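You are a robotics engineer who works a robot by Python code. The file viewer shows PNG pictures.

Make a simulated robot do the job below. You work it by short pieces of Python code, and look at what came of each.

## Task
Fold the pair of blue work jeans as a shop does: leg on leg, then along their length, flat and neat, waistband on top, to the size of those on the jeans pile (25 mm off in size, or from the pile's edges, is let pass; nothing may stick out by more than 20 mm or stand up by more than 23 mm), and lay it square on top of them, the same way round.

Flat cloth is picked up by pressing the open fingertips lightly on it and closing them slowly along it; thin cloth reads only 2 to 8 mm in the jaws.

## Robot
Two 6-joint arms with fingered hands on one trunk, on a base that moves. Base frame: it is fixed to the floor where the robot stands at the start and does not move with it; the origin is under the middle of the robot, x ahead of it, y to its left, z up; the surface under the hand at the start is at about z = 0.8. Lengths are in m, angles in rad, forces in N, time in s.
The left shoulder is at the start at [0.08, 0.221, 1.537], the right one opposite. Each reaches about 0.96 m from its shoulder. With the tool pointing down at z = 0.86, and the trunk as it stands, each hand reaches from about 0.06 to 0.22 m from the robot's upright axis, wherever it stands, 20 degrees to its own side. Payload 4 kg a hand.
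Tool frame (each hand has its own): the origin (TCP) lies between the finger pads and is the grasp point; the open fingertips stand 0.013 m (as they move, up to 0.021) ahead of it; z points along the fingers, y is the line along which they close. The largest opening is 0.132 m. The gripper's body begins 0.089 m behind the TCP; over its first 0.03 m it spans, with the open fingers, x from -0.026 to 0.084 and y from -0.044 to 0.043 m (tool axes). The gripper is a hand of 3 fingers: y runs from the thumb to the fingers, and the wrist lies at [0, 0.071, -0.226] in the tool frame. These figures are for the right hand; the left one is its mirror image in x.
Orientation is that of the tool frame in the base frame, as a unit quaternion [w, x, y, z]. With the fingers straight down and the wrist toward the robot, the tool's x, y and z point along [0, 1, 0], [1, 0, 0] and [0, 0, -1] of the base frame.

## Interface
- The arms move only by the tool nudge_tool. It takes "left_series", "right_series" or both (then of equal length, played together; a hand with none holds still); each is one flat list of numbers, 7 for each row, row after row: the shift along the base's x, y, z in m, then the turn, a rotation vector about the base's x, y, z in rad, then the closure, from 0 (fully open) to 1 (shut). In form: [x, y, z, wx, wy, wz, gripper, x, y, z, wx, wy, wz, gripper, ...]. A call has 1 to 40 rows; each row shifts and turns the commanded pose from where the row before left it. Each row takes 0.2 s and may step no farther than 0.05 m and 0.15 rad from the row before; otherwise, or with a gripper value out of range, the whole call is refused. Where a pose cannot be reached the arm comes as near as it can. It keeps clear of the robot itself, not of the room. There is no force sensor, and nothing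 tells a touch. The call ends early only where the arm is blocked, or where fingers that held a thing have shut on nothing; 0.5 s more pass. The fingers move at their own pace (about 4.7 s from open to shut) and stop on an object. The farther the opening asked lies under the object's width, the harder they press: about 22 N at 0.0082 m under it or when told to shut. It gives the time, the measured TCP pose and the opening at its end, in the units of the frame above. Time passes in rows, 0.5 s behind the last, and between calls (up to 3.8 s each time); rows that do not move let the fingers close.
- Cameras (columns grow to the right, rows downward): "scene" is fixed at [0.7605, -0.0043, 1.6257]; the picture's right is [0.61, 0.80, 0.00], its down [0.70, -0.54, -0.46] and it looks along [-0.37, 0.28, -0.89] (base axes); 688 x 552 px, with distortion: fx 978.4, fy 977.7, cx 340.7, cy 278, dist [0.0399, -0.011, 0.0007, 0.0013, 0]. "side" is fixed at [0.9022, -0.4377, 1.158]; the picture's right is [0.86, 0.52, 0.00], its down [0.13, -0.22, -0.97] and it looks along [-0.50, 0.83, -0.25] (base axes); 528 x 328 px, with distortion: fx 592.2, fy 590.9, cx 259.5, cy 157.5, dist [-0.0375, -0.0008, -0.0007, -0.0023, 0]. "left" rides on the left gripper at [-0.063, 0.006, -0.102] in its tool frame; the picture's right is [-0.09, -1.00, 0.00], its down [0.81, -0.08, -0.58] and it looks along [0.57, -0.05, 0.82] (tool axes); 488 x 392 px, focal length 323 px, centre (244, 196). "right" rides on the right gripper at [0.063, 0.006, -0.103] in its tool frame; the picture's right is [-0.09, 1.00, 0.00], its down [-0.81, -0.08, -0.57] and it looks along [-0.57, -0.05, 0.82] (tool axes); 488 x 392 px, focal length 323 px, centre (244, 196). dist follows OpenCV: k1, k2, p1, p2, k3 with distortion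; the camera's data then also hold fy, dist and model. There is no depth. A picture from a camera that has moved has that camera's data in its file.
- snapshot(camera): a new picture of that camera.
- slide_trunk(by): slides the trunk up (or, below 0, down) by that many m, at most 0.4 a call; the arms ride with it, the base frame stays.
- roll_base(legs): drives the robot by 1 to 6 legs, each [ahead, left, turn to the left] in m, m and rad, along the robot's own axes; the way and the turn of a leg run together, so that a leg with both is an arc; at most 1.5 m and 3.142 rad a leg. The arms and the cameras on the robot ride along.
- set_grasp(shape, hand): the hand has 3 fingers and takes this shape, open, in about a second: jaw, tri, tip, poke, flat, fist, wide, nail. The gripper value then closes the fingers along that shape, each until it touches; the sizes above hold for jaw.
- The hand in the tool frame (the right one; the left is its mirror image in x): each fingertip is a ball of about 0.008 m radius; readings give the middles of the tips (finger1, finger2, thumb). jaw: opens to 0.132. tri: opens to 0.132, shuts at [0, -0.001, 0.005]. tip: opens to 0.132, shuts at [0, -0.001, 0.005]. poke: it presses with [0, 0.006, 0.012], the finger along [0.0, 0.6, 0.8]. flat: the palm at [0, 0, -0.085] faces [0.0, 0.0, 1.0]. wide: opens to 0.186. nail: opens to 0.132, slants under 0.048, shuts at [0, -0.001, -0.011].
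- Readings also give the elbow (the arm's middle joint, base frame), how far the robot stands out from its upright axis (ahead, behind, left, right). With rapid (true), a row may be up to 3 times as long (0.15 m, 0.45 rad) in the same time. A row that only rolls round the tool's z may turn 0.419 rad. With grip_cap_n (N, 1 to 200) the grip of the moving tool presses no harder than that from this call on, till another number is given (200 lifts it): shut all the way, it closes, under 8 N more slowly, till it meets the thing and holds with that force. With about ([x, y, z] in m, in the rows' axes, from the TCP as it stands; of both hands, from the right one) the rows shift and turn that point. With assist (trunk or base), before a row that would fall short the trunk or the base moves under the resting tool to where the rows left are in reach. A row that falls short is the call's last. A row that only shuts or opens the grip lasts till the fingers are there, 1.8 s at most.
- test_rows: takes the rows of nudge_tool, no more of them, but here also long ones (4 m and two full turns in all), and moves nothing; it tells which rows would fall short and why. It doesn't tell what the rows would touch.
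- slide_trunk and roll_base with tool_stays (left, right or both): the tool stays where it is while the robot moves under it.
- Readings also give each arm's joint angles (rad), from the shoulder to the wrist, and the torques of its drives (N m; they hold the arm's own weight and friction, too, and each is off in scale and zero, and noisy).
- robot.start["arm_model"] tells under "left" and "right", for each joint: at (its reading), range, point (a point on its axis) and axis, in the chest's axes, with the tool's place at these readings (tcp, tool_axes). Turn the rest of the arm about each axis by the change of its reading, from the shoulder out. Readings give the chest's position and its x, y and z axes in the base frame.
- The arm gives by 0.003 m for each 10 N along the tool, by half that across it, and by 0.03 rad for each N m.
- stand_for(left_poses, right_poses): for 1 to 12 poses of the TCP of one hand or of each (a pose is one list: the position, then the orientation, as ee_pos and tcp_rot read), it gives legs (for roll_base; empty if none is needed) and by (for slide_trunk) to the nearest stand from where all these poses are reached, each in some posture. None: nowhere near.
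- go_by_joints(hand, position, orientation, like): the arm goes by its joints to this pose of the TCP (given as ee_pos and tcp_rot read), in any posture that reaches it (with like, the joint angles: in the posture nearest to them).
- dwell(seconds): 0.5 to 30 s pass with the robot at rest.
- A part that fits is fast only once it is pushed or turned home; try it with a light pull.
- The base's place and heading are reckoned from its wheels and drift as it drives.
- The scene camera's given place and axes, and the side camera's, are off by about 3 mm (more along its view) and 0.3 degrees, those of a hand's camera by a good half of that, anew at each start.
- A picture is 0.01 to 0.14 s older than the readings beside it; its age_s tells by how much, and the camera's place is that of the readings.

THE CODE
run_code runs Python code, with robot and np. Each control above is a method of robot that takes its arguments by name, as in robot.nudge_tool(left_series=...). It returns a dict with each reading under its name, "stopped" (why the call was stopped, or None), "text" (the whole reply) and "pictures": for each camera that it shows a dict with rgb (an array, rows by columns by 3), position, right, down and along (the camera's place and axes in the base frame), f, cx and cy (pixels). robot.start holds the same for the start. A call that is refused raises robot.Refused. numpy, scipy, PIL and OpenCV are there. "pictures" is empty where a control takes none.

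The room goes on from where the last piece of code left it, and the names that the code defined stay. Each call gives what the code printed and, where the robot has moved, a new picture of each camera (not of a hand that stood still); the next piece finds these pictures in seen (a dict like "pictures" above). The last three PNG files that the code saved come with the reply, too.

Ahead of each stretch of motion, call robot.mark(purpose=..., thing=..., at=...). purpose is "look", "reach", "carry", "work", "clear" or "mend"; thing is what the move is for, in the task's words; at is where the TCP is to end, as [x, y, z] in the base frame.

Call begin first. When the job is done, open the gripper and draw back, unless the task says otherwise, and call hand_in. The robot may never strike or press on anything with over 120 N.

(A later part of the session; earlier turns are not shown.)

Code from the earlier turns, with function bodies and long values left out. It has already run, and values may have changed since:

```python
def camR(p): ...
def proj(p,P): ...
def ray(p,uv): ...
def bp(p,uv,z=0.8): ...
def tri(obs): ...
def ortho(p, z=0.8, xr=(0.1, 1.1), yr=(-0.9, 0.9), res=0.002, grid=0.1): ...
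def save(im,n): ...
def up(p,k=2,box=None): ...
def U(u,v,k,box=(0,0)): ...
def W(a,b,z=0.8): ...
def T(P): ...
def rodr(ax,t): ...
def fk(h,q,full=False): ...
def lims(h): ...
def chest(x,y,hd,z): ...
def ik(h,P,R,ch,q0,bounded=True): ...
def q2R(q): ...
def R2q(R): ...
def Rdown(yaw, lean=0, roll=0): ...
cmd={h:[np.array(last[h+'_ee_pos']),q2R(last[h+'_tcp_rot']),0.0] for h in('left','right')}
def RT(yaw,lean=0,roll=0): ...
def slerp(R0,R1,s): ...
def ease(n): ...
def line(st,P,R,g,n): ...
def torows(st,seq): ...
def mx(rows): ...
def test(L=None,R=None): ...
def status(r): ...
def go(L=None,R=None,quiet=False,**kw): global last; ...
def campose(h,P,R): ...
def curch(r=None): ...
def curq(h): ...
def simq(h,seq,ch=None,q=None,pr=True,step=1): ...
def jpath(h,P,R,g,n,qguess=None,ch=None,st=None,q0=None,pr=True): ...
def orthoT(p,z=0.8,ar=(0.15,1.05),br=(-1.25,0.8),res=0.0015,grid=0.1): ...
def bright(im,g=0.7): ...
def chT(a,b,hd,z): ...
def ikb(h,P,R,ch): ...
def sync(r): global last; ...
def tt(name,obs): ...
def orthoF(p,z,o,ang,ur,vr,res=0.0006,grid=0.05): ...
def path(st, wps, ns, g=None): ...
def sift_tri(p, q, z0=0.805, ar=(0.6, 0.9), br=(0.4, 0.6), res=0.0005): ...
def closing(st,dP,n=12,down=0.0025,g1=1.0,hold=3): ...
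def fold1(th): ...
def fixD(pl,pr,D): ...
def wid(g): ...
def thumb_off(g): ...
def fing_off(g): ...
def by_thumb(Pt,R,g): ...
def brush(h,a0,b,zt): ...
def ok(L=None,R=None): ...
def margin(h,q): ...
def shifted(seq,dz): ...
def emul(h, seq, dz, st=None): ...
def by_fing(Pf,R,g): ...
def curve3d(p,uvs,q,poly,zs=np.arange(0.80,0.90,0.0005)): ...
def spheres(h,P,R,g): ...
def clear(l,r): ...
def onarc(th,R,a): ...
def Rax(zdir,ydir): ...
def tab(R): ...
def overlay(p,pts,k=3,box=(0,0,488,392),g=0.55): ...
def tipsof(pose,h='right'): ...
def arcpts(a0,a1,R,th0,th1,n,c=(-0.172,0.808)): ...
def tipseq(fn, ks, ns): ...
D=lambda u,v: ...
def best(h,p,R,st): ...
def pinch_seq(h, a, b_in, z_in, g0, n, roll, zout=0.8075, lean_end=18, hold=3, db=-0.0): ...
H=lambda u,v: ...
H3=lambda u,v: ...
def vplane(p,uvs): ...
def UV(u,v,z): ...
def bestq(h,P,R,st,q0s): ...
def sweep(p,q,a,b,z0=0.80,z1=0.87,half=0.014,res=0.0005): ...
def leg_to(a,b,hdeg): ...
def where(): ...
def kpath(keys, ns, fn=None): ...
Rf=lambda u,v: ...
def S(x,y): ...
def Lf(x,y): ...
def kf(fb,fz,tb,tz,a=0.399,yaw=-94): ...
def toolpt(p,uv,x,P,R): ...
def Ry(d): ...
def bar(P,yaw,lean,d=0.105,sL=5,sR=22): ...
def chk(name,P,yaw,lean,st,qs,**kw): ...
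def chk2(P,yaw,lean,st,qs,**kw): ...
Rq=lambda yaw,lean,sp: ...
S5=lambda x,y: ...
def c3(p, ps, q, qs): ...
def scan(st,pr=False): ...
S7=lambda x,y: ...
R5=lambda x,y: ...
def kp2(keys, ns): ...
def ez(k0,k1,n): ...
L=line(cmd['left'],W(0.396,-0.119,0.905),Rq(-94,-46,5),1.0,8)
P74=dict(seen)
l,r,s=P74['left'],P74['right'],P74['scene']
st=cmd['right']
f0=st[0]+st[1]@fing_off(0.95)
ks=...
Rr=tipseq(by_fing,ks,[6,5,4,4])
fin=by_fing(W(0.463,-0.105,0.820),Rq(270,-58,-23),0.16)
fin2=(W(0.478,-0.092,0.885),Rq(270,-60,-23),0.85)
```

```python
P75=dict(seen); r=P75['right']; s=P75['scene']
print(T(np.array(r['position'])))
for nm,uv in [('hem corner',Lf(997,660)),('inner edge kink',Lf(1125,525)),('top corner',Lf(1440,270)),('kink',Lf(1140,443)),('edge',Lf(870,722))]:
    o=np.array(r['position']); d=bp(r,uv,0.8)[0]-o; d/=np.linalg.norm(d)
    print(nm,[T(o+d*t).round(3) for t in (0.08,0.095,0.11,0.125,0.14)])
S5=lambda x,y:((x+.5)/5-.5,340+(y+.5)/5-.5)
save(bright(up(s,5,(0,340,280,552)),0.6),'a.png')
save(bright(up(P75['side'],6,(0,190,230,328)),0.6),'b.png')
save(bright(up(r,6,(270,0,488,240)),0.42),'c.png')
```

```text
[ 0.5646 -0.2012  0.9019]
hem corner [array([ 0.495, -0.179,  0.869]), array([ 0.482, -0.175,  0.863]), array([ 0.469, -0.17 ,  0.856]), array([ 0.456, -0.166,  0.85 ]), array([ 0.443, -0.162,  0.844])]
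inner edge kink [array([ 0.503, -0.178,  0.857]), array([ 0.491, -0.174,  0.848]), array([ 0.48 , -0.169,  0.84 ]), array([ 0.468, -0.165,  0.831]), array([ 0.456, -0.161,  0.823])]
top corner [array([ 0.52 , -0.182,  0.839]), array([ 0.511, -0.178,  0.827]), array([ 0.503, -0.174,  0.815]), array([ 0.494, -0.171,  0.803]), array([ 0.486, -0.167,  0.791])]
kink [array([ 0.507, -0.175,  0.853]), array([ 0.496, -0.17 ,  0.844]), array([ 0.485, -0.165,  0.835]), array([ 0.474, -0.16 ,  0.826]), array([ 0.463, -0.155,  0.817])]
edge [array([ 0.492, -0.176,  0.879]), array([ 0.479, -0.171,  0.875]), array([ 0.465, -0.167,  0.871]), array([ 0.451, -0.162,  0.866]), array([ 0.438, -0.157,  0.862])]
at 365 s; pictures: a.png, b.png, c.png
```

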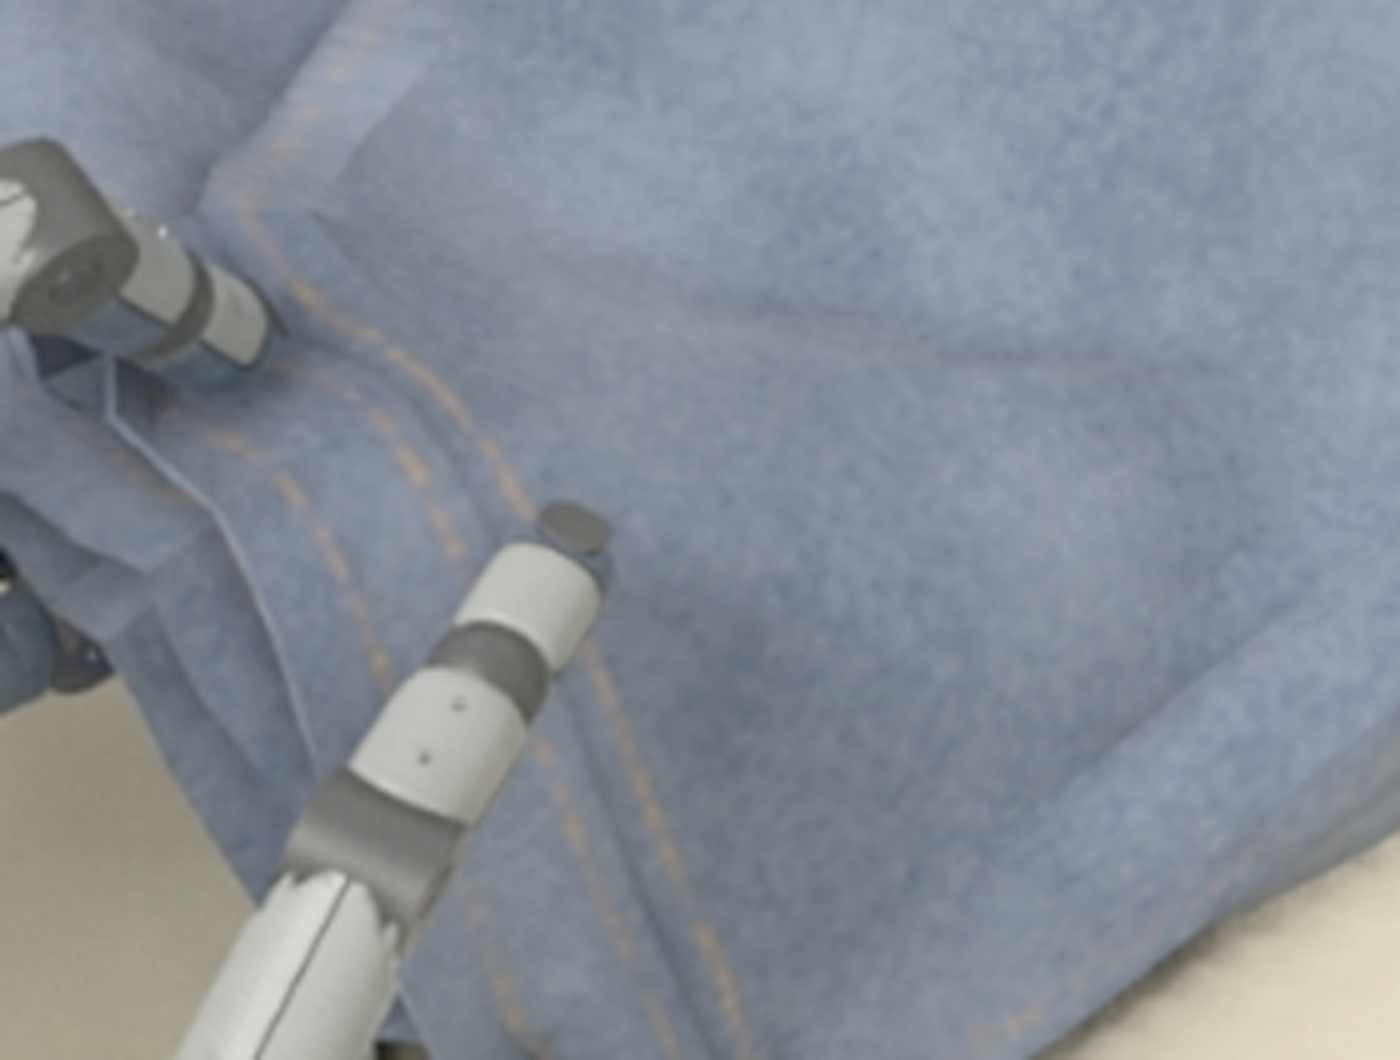

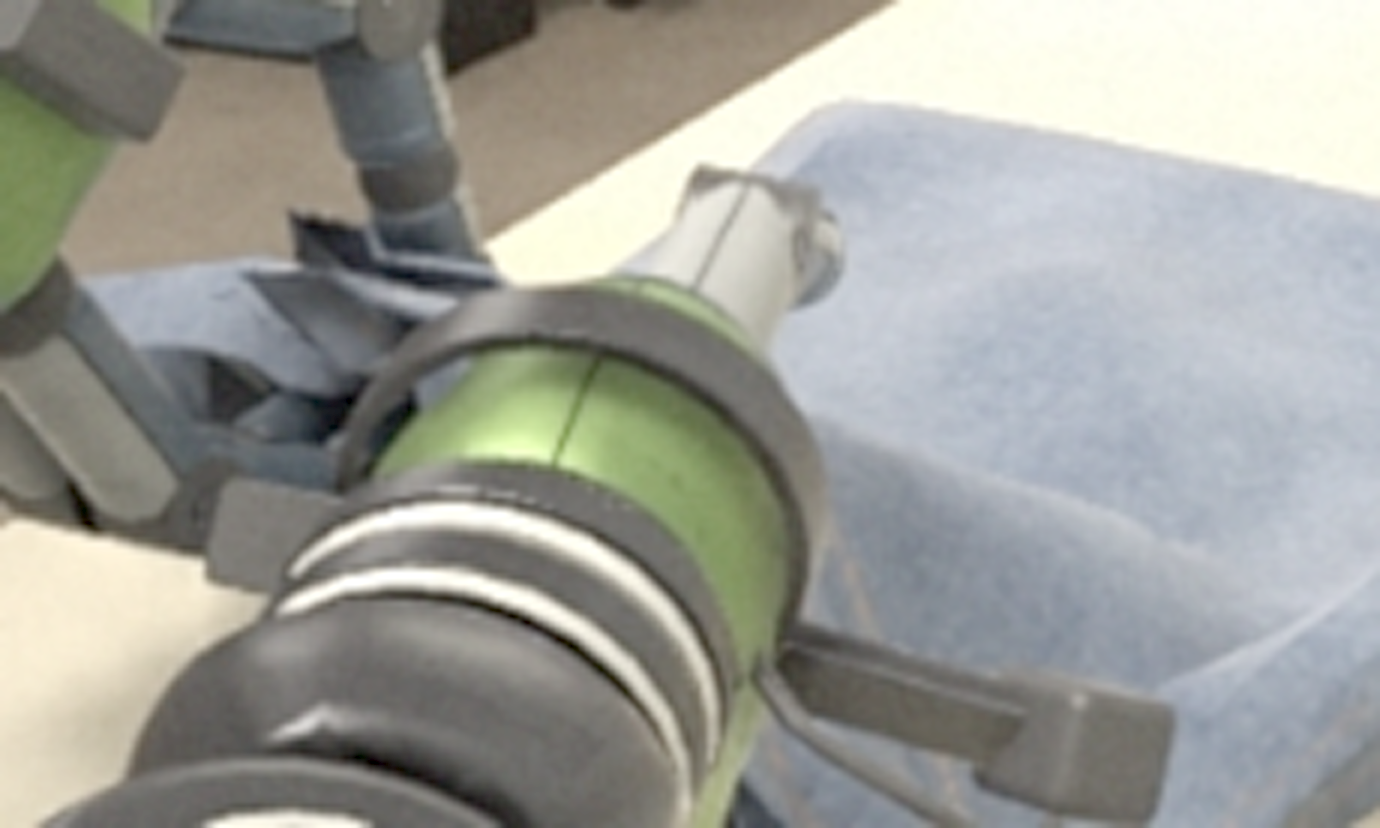

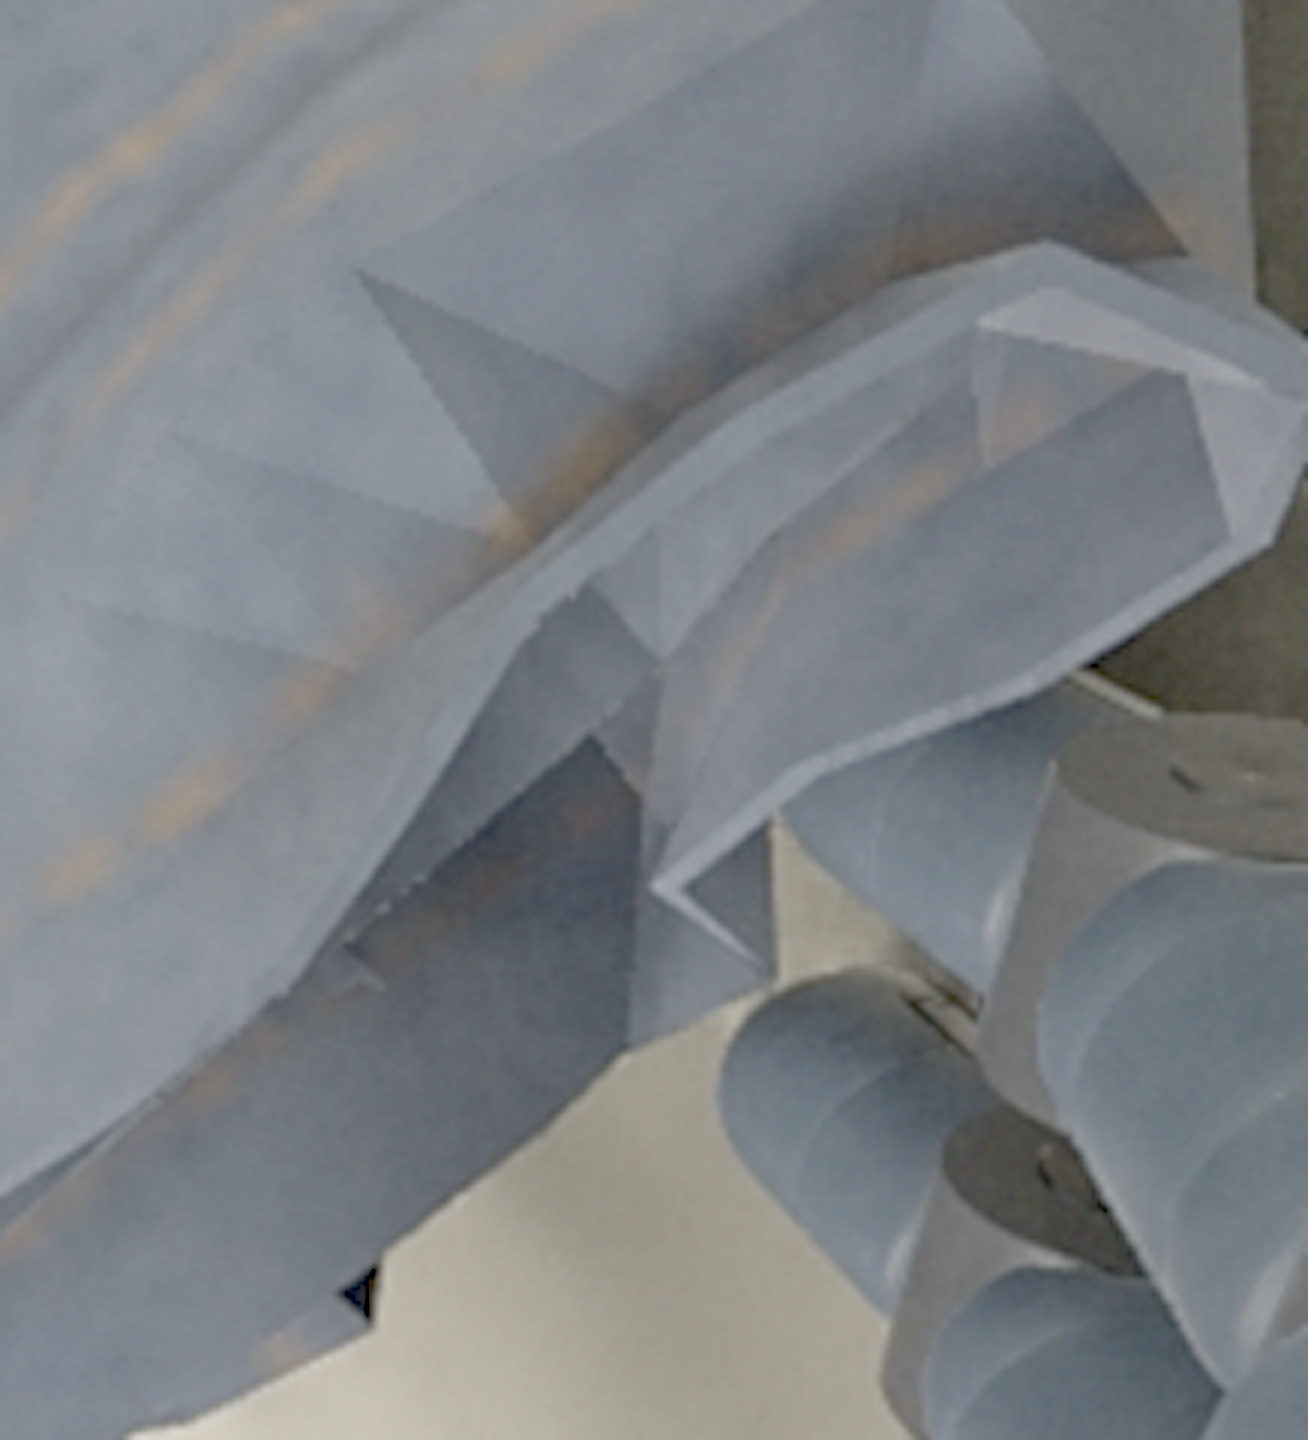

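```python
st=cmd['right']; f0=st[0]+st[1]@fing_off(st[2])
ks=[(f0,st[1],0.16),(W(0.455,-0.148,0.816),Rq(270,-58,-23),0.16),(W(0.453,-0.119,0.820),Rq(270,-59,-24),0.16),(W(0.457,-0.115,0.834),Rq(270,-60,-24),0.24),(W(0.474,-0.108,0.853),Rq(270,-61,-23),0.40),(W(0.485,-0.101,0.870),Rq(270,-62,-21),0.56)]
Rr=tipseq(by_fing,ks,[3,3,2,4,4])
print([round(float(clear(cmd['left'],x)),3) for x in Rr])
_=simq('right',Rr,step=4)
if ok(None,Rr):
    robot.mark(purpose='reach',thing='folded jeans, all layers at the hem fold',at=[float(x) for x in Rr[-1][0]])
    go(None,Rr)
    p=robot.snapshot(camera='right')['pictures']['right']; save(overlay(p,tipsof(cmd['right']),3),'a.png')
    p=robot.snapshot(camera='left')['pictures']['left']; save(overlay(p,tipsof(cmd['right']),3),'b.png')
```

```text
[0.034, 0.029, 0.025, 0.022, 0.021, 0.021, 0.02, 0.017, 0.017, 0.019, 0.021, 0.023, 0.024, 0.025, 0.025, 0.026]
0 [-0.06  0.27  0.91  1.87 -1.31  1.32] 0.0000
4 [-0.13  0.34  0.81  1.92 -1.28  1.28] 0.0000
8 [-0.13  0.36  0.81  1.94 -1.29  1.28] 0.0000
12 [-0.11  0.38  0.8   1.94 -1.3   1.27] 0.0000
15 [-0.11  0.38  0.82  1.95 -1.28  1.26] 0.0000
R 16 (np.float64(0.0114), np.float64(0.01))
every row is in reach
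t 369.2 stopped None base [0.119, -0.4619, 0.813] chest [0.1181, -0.4597, 1.4393]
left abz [ 0.3956 -0.1193  0.905 ] err [-0.0004 -0.0003  0.    ] rot [-0.001  0.001 -0.003] w 0.0194 q [-0.794, 0.089, 0.0, 1.422, -1.501, -1.627, -1.447] 
   tq [-0.89, 10.08, 0.01, 6.64, -1.41, -0.25, -0.16] tips [[-0.012, 0.0143, 0.0044], [0.0118, 0.0153, 0.005], [-0.0003, -0.0153, 0.0029]]
right abz [ 0.4859 -0.089   0.9057] err [-0.0009 -0.0012  0.0008] rot [ 0.003 -0.003 -0.001] w 0.0598 q [-0.105, 0.353, 0.0, 0.855, 1.953, -1.283, 1.269] 
   tq [0.39, 22.38, -0.83, 7.82, 0.88, -0.59, -0.06] tips [[0.0117, 0.0393, 0.0049], [-0.0118, 0.0387, 0.0061], [-0.0002, -0.0374, 0.0047]]
at 369 s; pictures: scene, right, side, a.png, b.png
```

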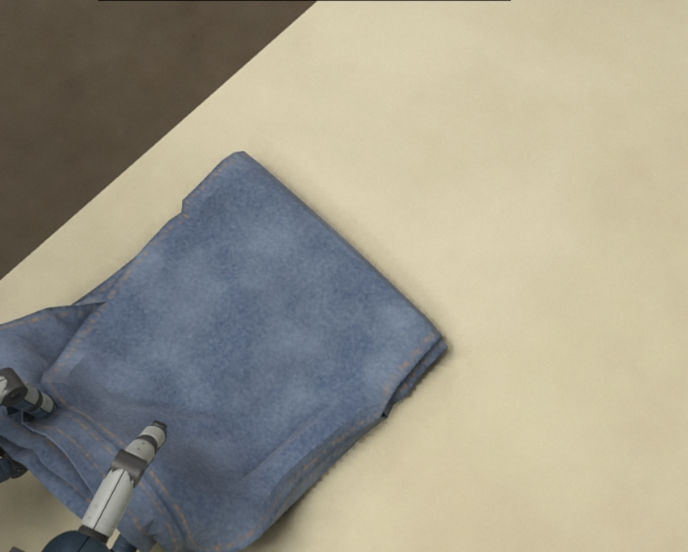

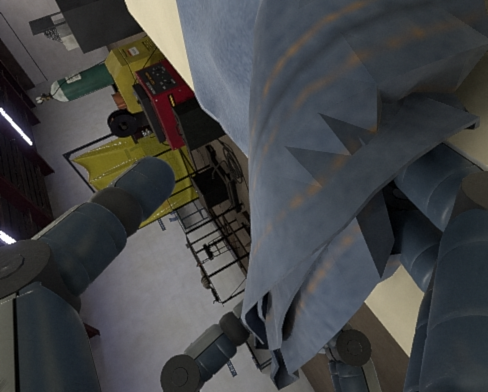

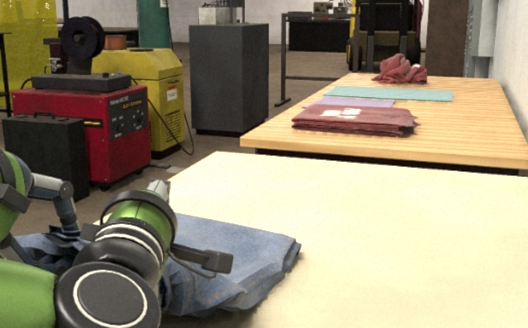

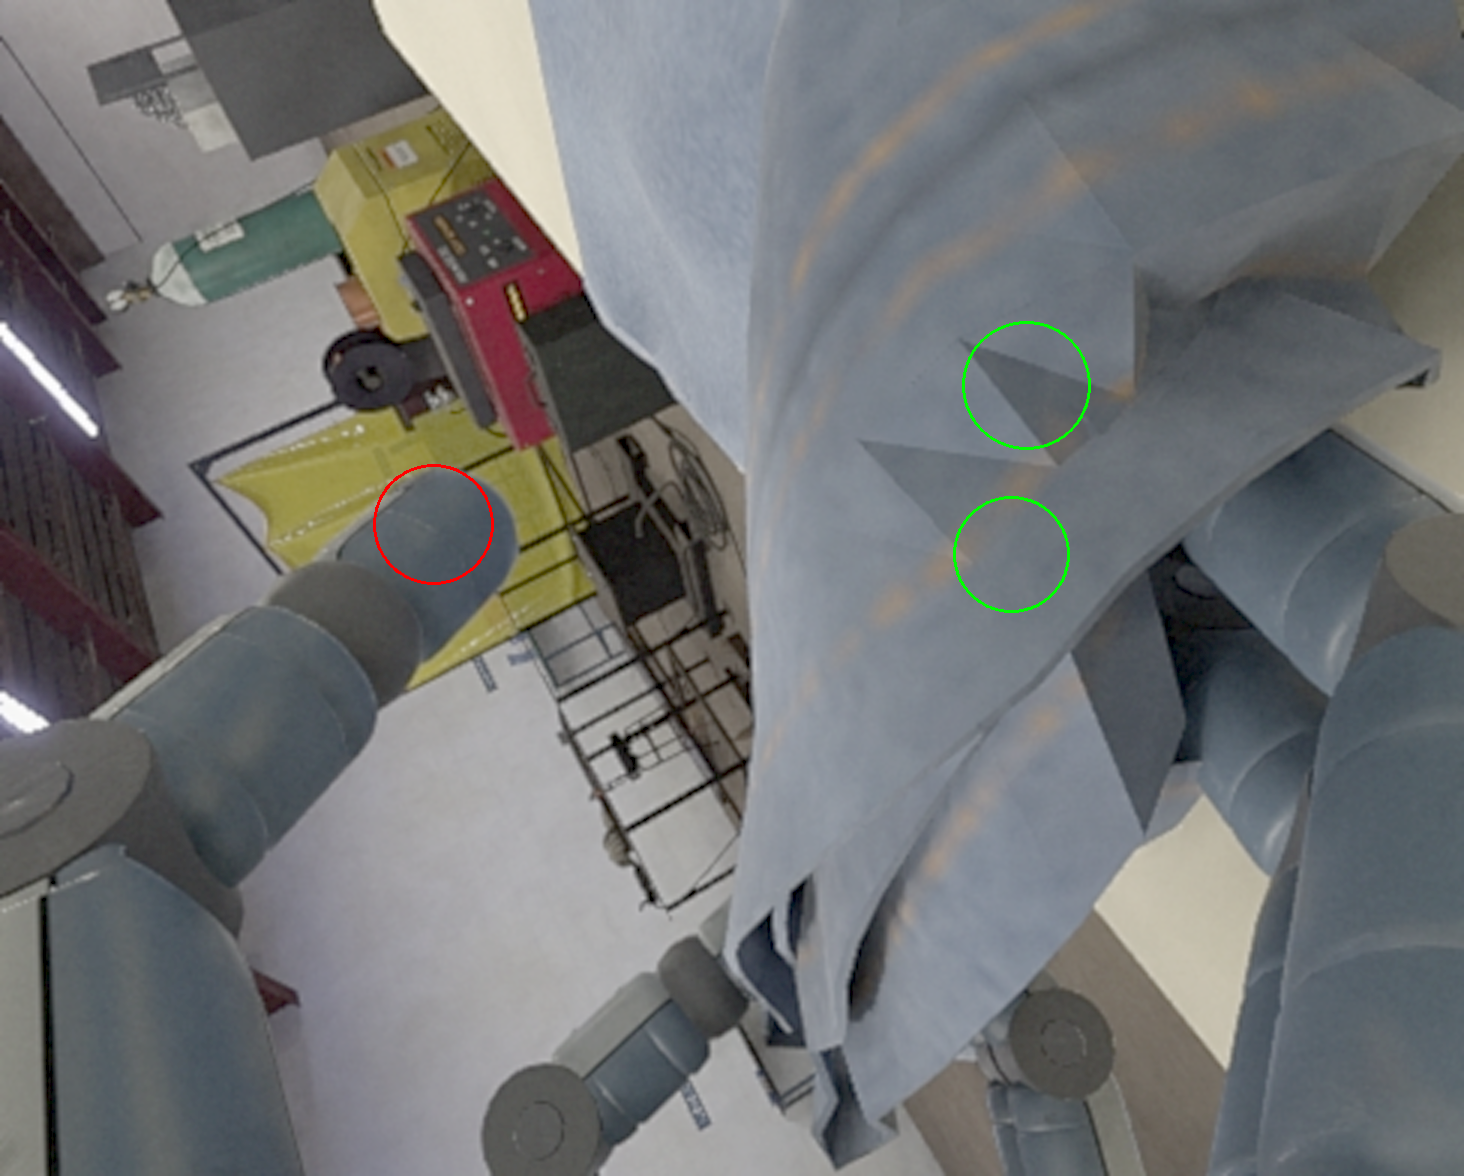

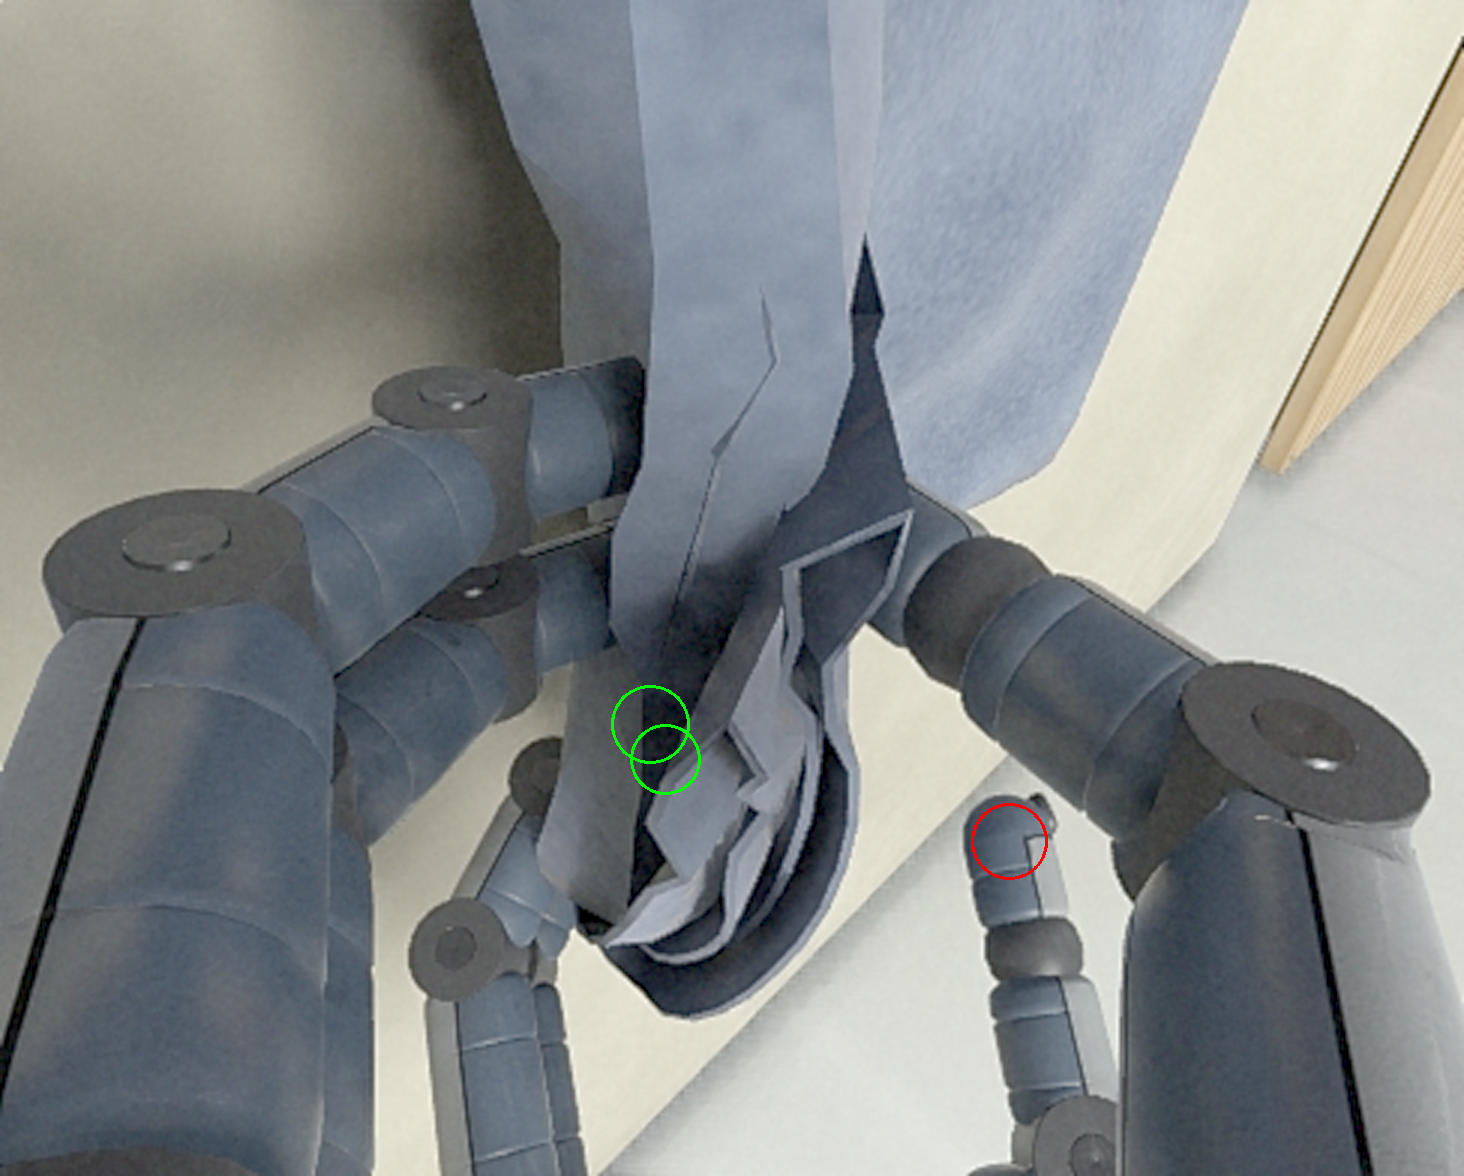

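```python
P76=dict(seen); r=P76['right']; s=P76['scene']; l=robot.snapshot(camera='left')['pictures']['left']; P76['left']=l
X=tt('corner a',[(l,Lf(577,915)),(r,Lf(1200,790))])
X2=tt('corner b',[(l,Lf(545,865)),(r,Lf(1200,790))])
X3=tt('corner c',[(l,Lf(577,915)),(r,Lf(1180,820))])
P,R,g=cmd['right']
for Y in (X,X2,X3): print((R.T@(Y-P)).round(3))
print([T(t[0]).round(3) for t in tipsof(cmd['right'])])
save(bright(up(l,8,(130,220,300,360)),0.45),'a.png')
save(bright(up(r,8,(330,160,470,320)),0.45),'b.png')
save(bright(up(s,5,(0,340,280,552)),0.6),'c.png')
```

```text
corner a [ 0.49   -0.1407  0.8857] [[-6.3, 2.5], [-12.8, -6.6]]
corner b [ 0.4794 -0.1404  0.8793] [[-4.0, 1.6], [-7.2, -3.8]]
corner c [ 0.4864 -0.1416  0.8875] [[-6.2, 2.4], [-11.9, -6.3]]
[-0.011  0.042 -0.036]
[-0.019  0.047 -0.03 ]
[-0.014  0.041 -0.037]
[array([ 0.485, -0.067,  0.937]), array([ 0.496, -0.097,  0.868]), array([ 0.474, -0.105,  0.872])]
at 369 s; pictures: a.png, b.png, c.png
```

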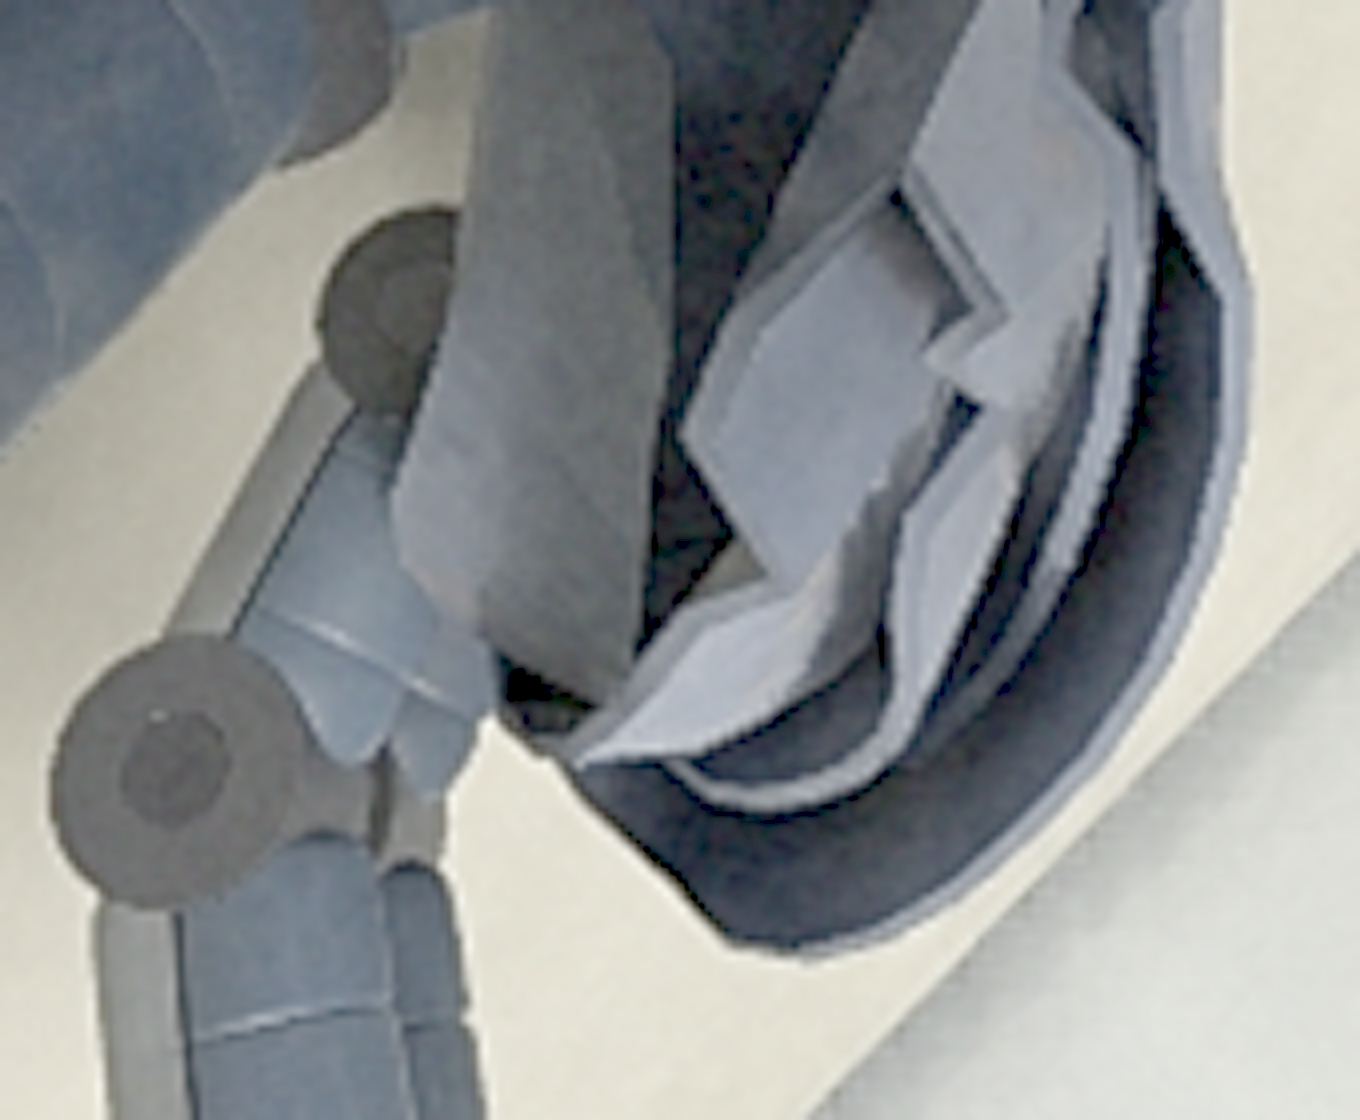

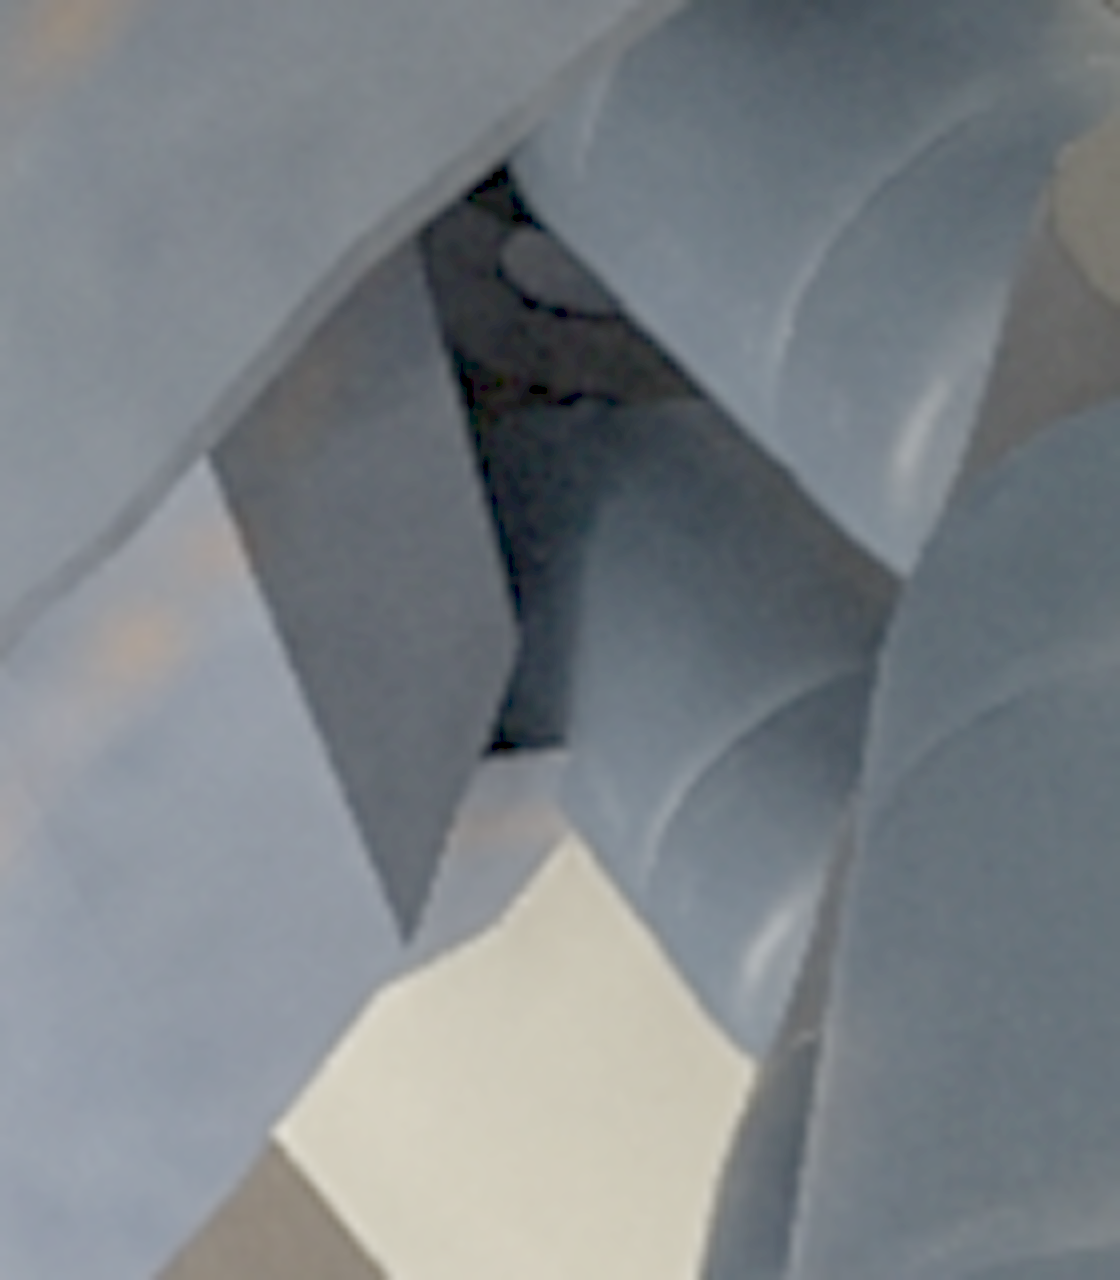

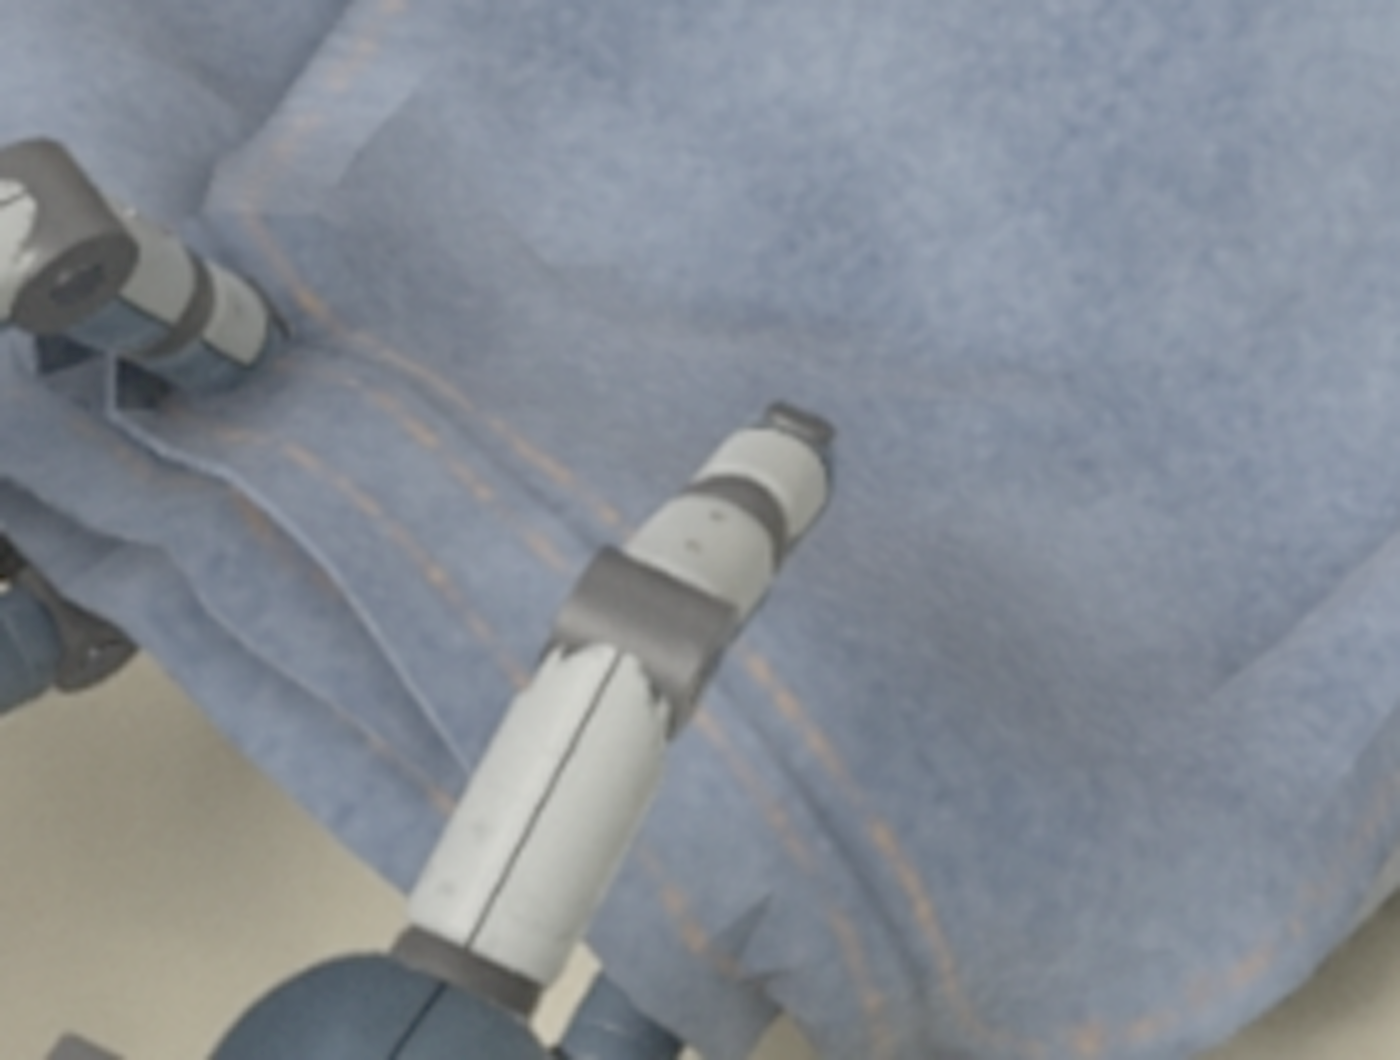

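```python
def c3(p,ps,q,qs,z0=0.80,z1=0.96):
    qs=np.array(qs)
    for uv in ps:
        zs=np.arange(z0,z1,0.0005); X=np.array([bp(p,uv,z)[0] for z in zs]); U_=proj(q,X)
        best=None
        for i in range(len(qs)-1):
            d=qs[i+1]-qs[i]; t=np.clip(((U_-qs[i])@d)/(d@d),0,1); e=np.linalg.norm(U_-qs[i]-t[:,None]*d,axis=1); k=e.argmin()
            if best is None or e[k]<best[0]: best=(e[k],X[k])
        print(T(best[1]),round(best[0],1))
print('stitch1'); c3(s,[S5(*x) for x in [(420,378),(500,432),(570,482),(612,518),(755,668),(815,745),(880,832),(925,915),(950,1000)]],r,[Lf(*x) for x in [(755,470),(765,390),(800,275),(830,205),(880,150),(980,65),(1090,5)]])
print('stitch3'); c3(s,[S5(*x) for x in [(300,455),(370,510),(440,575),(515,675),(680,915)]],r,[Lf(*x) for x in [(770,750),(810,685),(890,605),(950,565),(1020,485),(1125,390)]])
tt('facet tip',[(s,S5(770,893)),(r,Lf(860,440))])
```

```text
stitch1
[ 0.4138 -0.0965  0.883 ] 99.5
[ 0.4323 -0.0949  0.888 ] 84.2
[ 0.4482 -0.0938  0.892 ] 68.9
[ 0.4584 -0.0939  0.8945] 59.0
[ 0.4952 -0.097   0.903 ] 17.1
[ 0.5112 -0.0997  0.9055] 0.2
[ 0.5272 -0.1025  0.9035] 0.7
[ 0.5403 -0.1067  0.901 ] 0.6
[ 0.5497 -0.1125  0.893 ] 0.1
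stitch3
[ 0.419  -0.1188  0.9055] 56.1
[ 0.4348 -0.118   0.908 ] 45.9
[ 0.4516 -0.1183  0.911 ] 35.6
[ 0.4728 -0.1218  0.9145] 27.5
[ 0.5195 -0.1311  0.9225] 0.6
facet tip [ 0.5236 -0.1174  0.905 ] [[3.8, -0.4], [3.4, 11.6]]
at 369 s; pictures: none, as the robot has not moved
```

```python
st=cmd['right']; f0=st[0]+st[1]@fing_off(st[2])
ks=[(f0,st[1],0.56),(W(0.472,-0.118,0.843),Rq(270,-61,-24),0.38),(W(0.455,-0.146,0.821),Rq(270,-60,-27),0.19),(W(0.437,-0.138,0.824),Rq(270,-60,-30),0.14),(W(0.433,-0.116,0.833),Rq(270,-60,-31),0.16),(W(0.438,-0.113,0.850),Rq(270,-61,-30),0.26),(W(0.459,-0.107,0.867),Rq(270,-62,-26),0.42),(W(0.479,-0.100,0.876),Rq(270,-63,-22),0.58)]
Rr=tipseq(by_fing,ks,[4,5,3,3,3,4,4])
print([round(float(clear(cmd['left'],x)),3) for x in Rr])
_=simq('right',Rr,step=5)
print([round(float(clear((W(0.390,-0.09,0.895),Rq(270,-62,s_),0.85),(W(0.479,-0.09,0.895),Rq(270,-63,-22),0.85))),3) for s_ in (5,10,15)])
if ok(None,Rr):
    robot.mark(purpose='reach',thing='folded jeans, all layers at the hem fold',at=[float(x) for x in Rr[-1][0]])
    go(None,Rr)
    p=robot.snapshot(camera='right')['pictures']['right']; save(overlay(p,tipsof(cmd['right']),3),'a.png')
    p=robot.snapshot(camera='left')['pictures']['left']; save(overlay(p,tipsof(cmd['right']),3),'b.png')
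```

```text
[0.026, 0.027, 0.028, 0.028, 0.029, 0.031, 0.033, 0.034, 0.032, 0.028, 0.023, 0.019, 0.016, 0.013, 0.012, 0.01, 0.008, 0.006, 0.006, 0.007, 0.009, 0.011, 0.014, 0.016, 0.018, 0.021]
0 [-0.11  0.38  0.8   1.95 -1.3   1.26] 0.0000
5 [-0.09  0.37  0.75  1.93 -1.37  1.26] 0.0000
10 [-0.1   0.36  0.77  1.91 -1.4   1.31] 0.0000
15 [-0.15  0.4   0.74  1.93 -1.38  1.32] 0.0000
20 [-0.13  0.36  0.84  1.94 -1.34  1.34] 0.0000
25 [-0.11  0.37  0.83  1.97 -1.3   1.27] 0.0000
[0.013, 0.025, 0.037]
R 26 (np.float64(0.0097), np.float64(0.018))
every row is in reach
t 375.1 stopped None base [0.119, -0.4619, 0.813] chest [0.118, -0.4598, 1.4393]
left abz [ 0.3956 -0.1193  0.905 ] err [-0.0004 -0.0003  0.    ] rot [-0.001  0.001 -0.003] w 0.0191 q [-0.794, 0.089, 0.0, 1.422, -1.501, -1.627, -1.447] 
   tq [-0.92, 9.37, 0.05, 6.56, -1.38, -0.37, -0.2] tips [[-0.012, 0.0143, 0.0044], [0.0118, 0.0153, 0.005], [-0.0003, -0.0153, 0.0029]]
right abz [ 0.4802 -0.0893  0.9102] err [-0.0007 -0.0014  0.0003] rot [ 0.003 -0.001 -0.003] w 0.058 q [-0.108, 0.346, 0.0, 0.866, 1.965, -1.299, 1.276] 
   tq [0.35, 21.54, -0.41, 7.52, 0.91, -0.38, -0.15] tips [[0.0118, 0.0388, 0.0052], [-0.0118, 0.0387, 0.0061], [-0.0002, -0.0373, 0.0033]]
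at 375 s; pictures: scene, right, side, a.png, b.png
```

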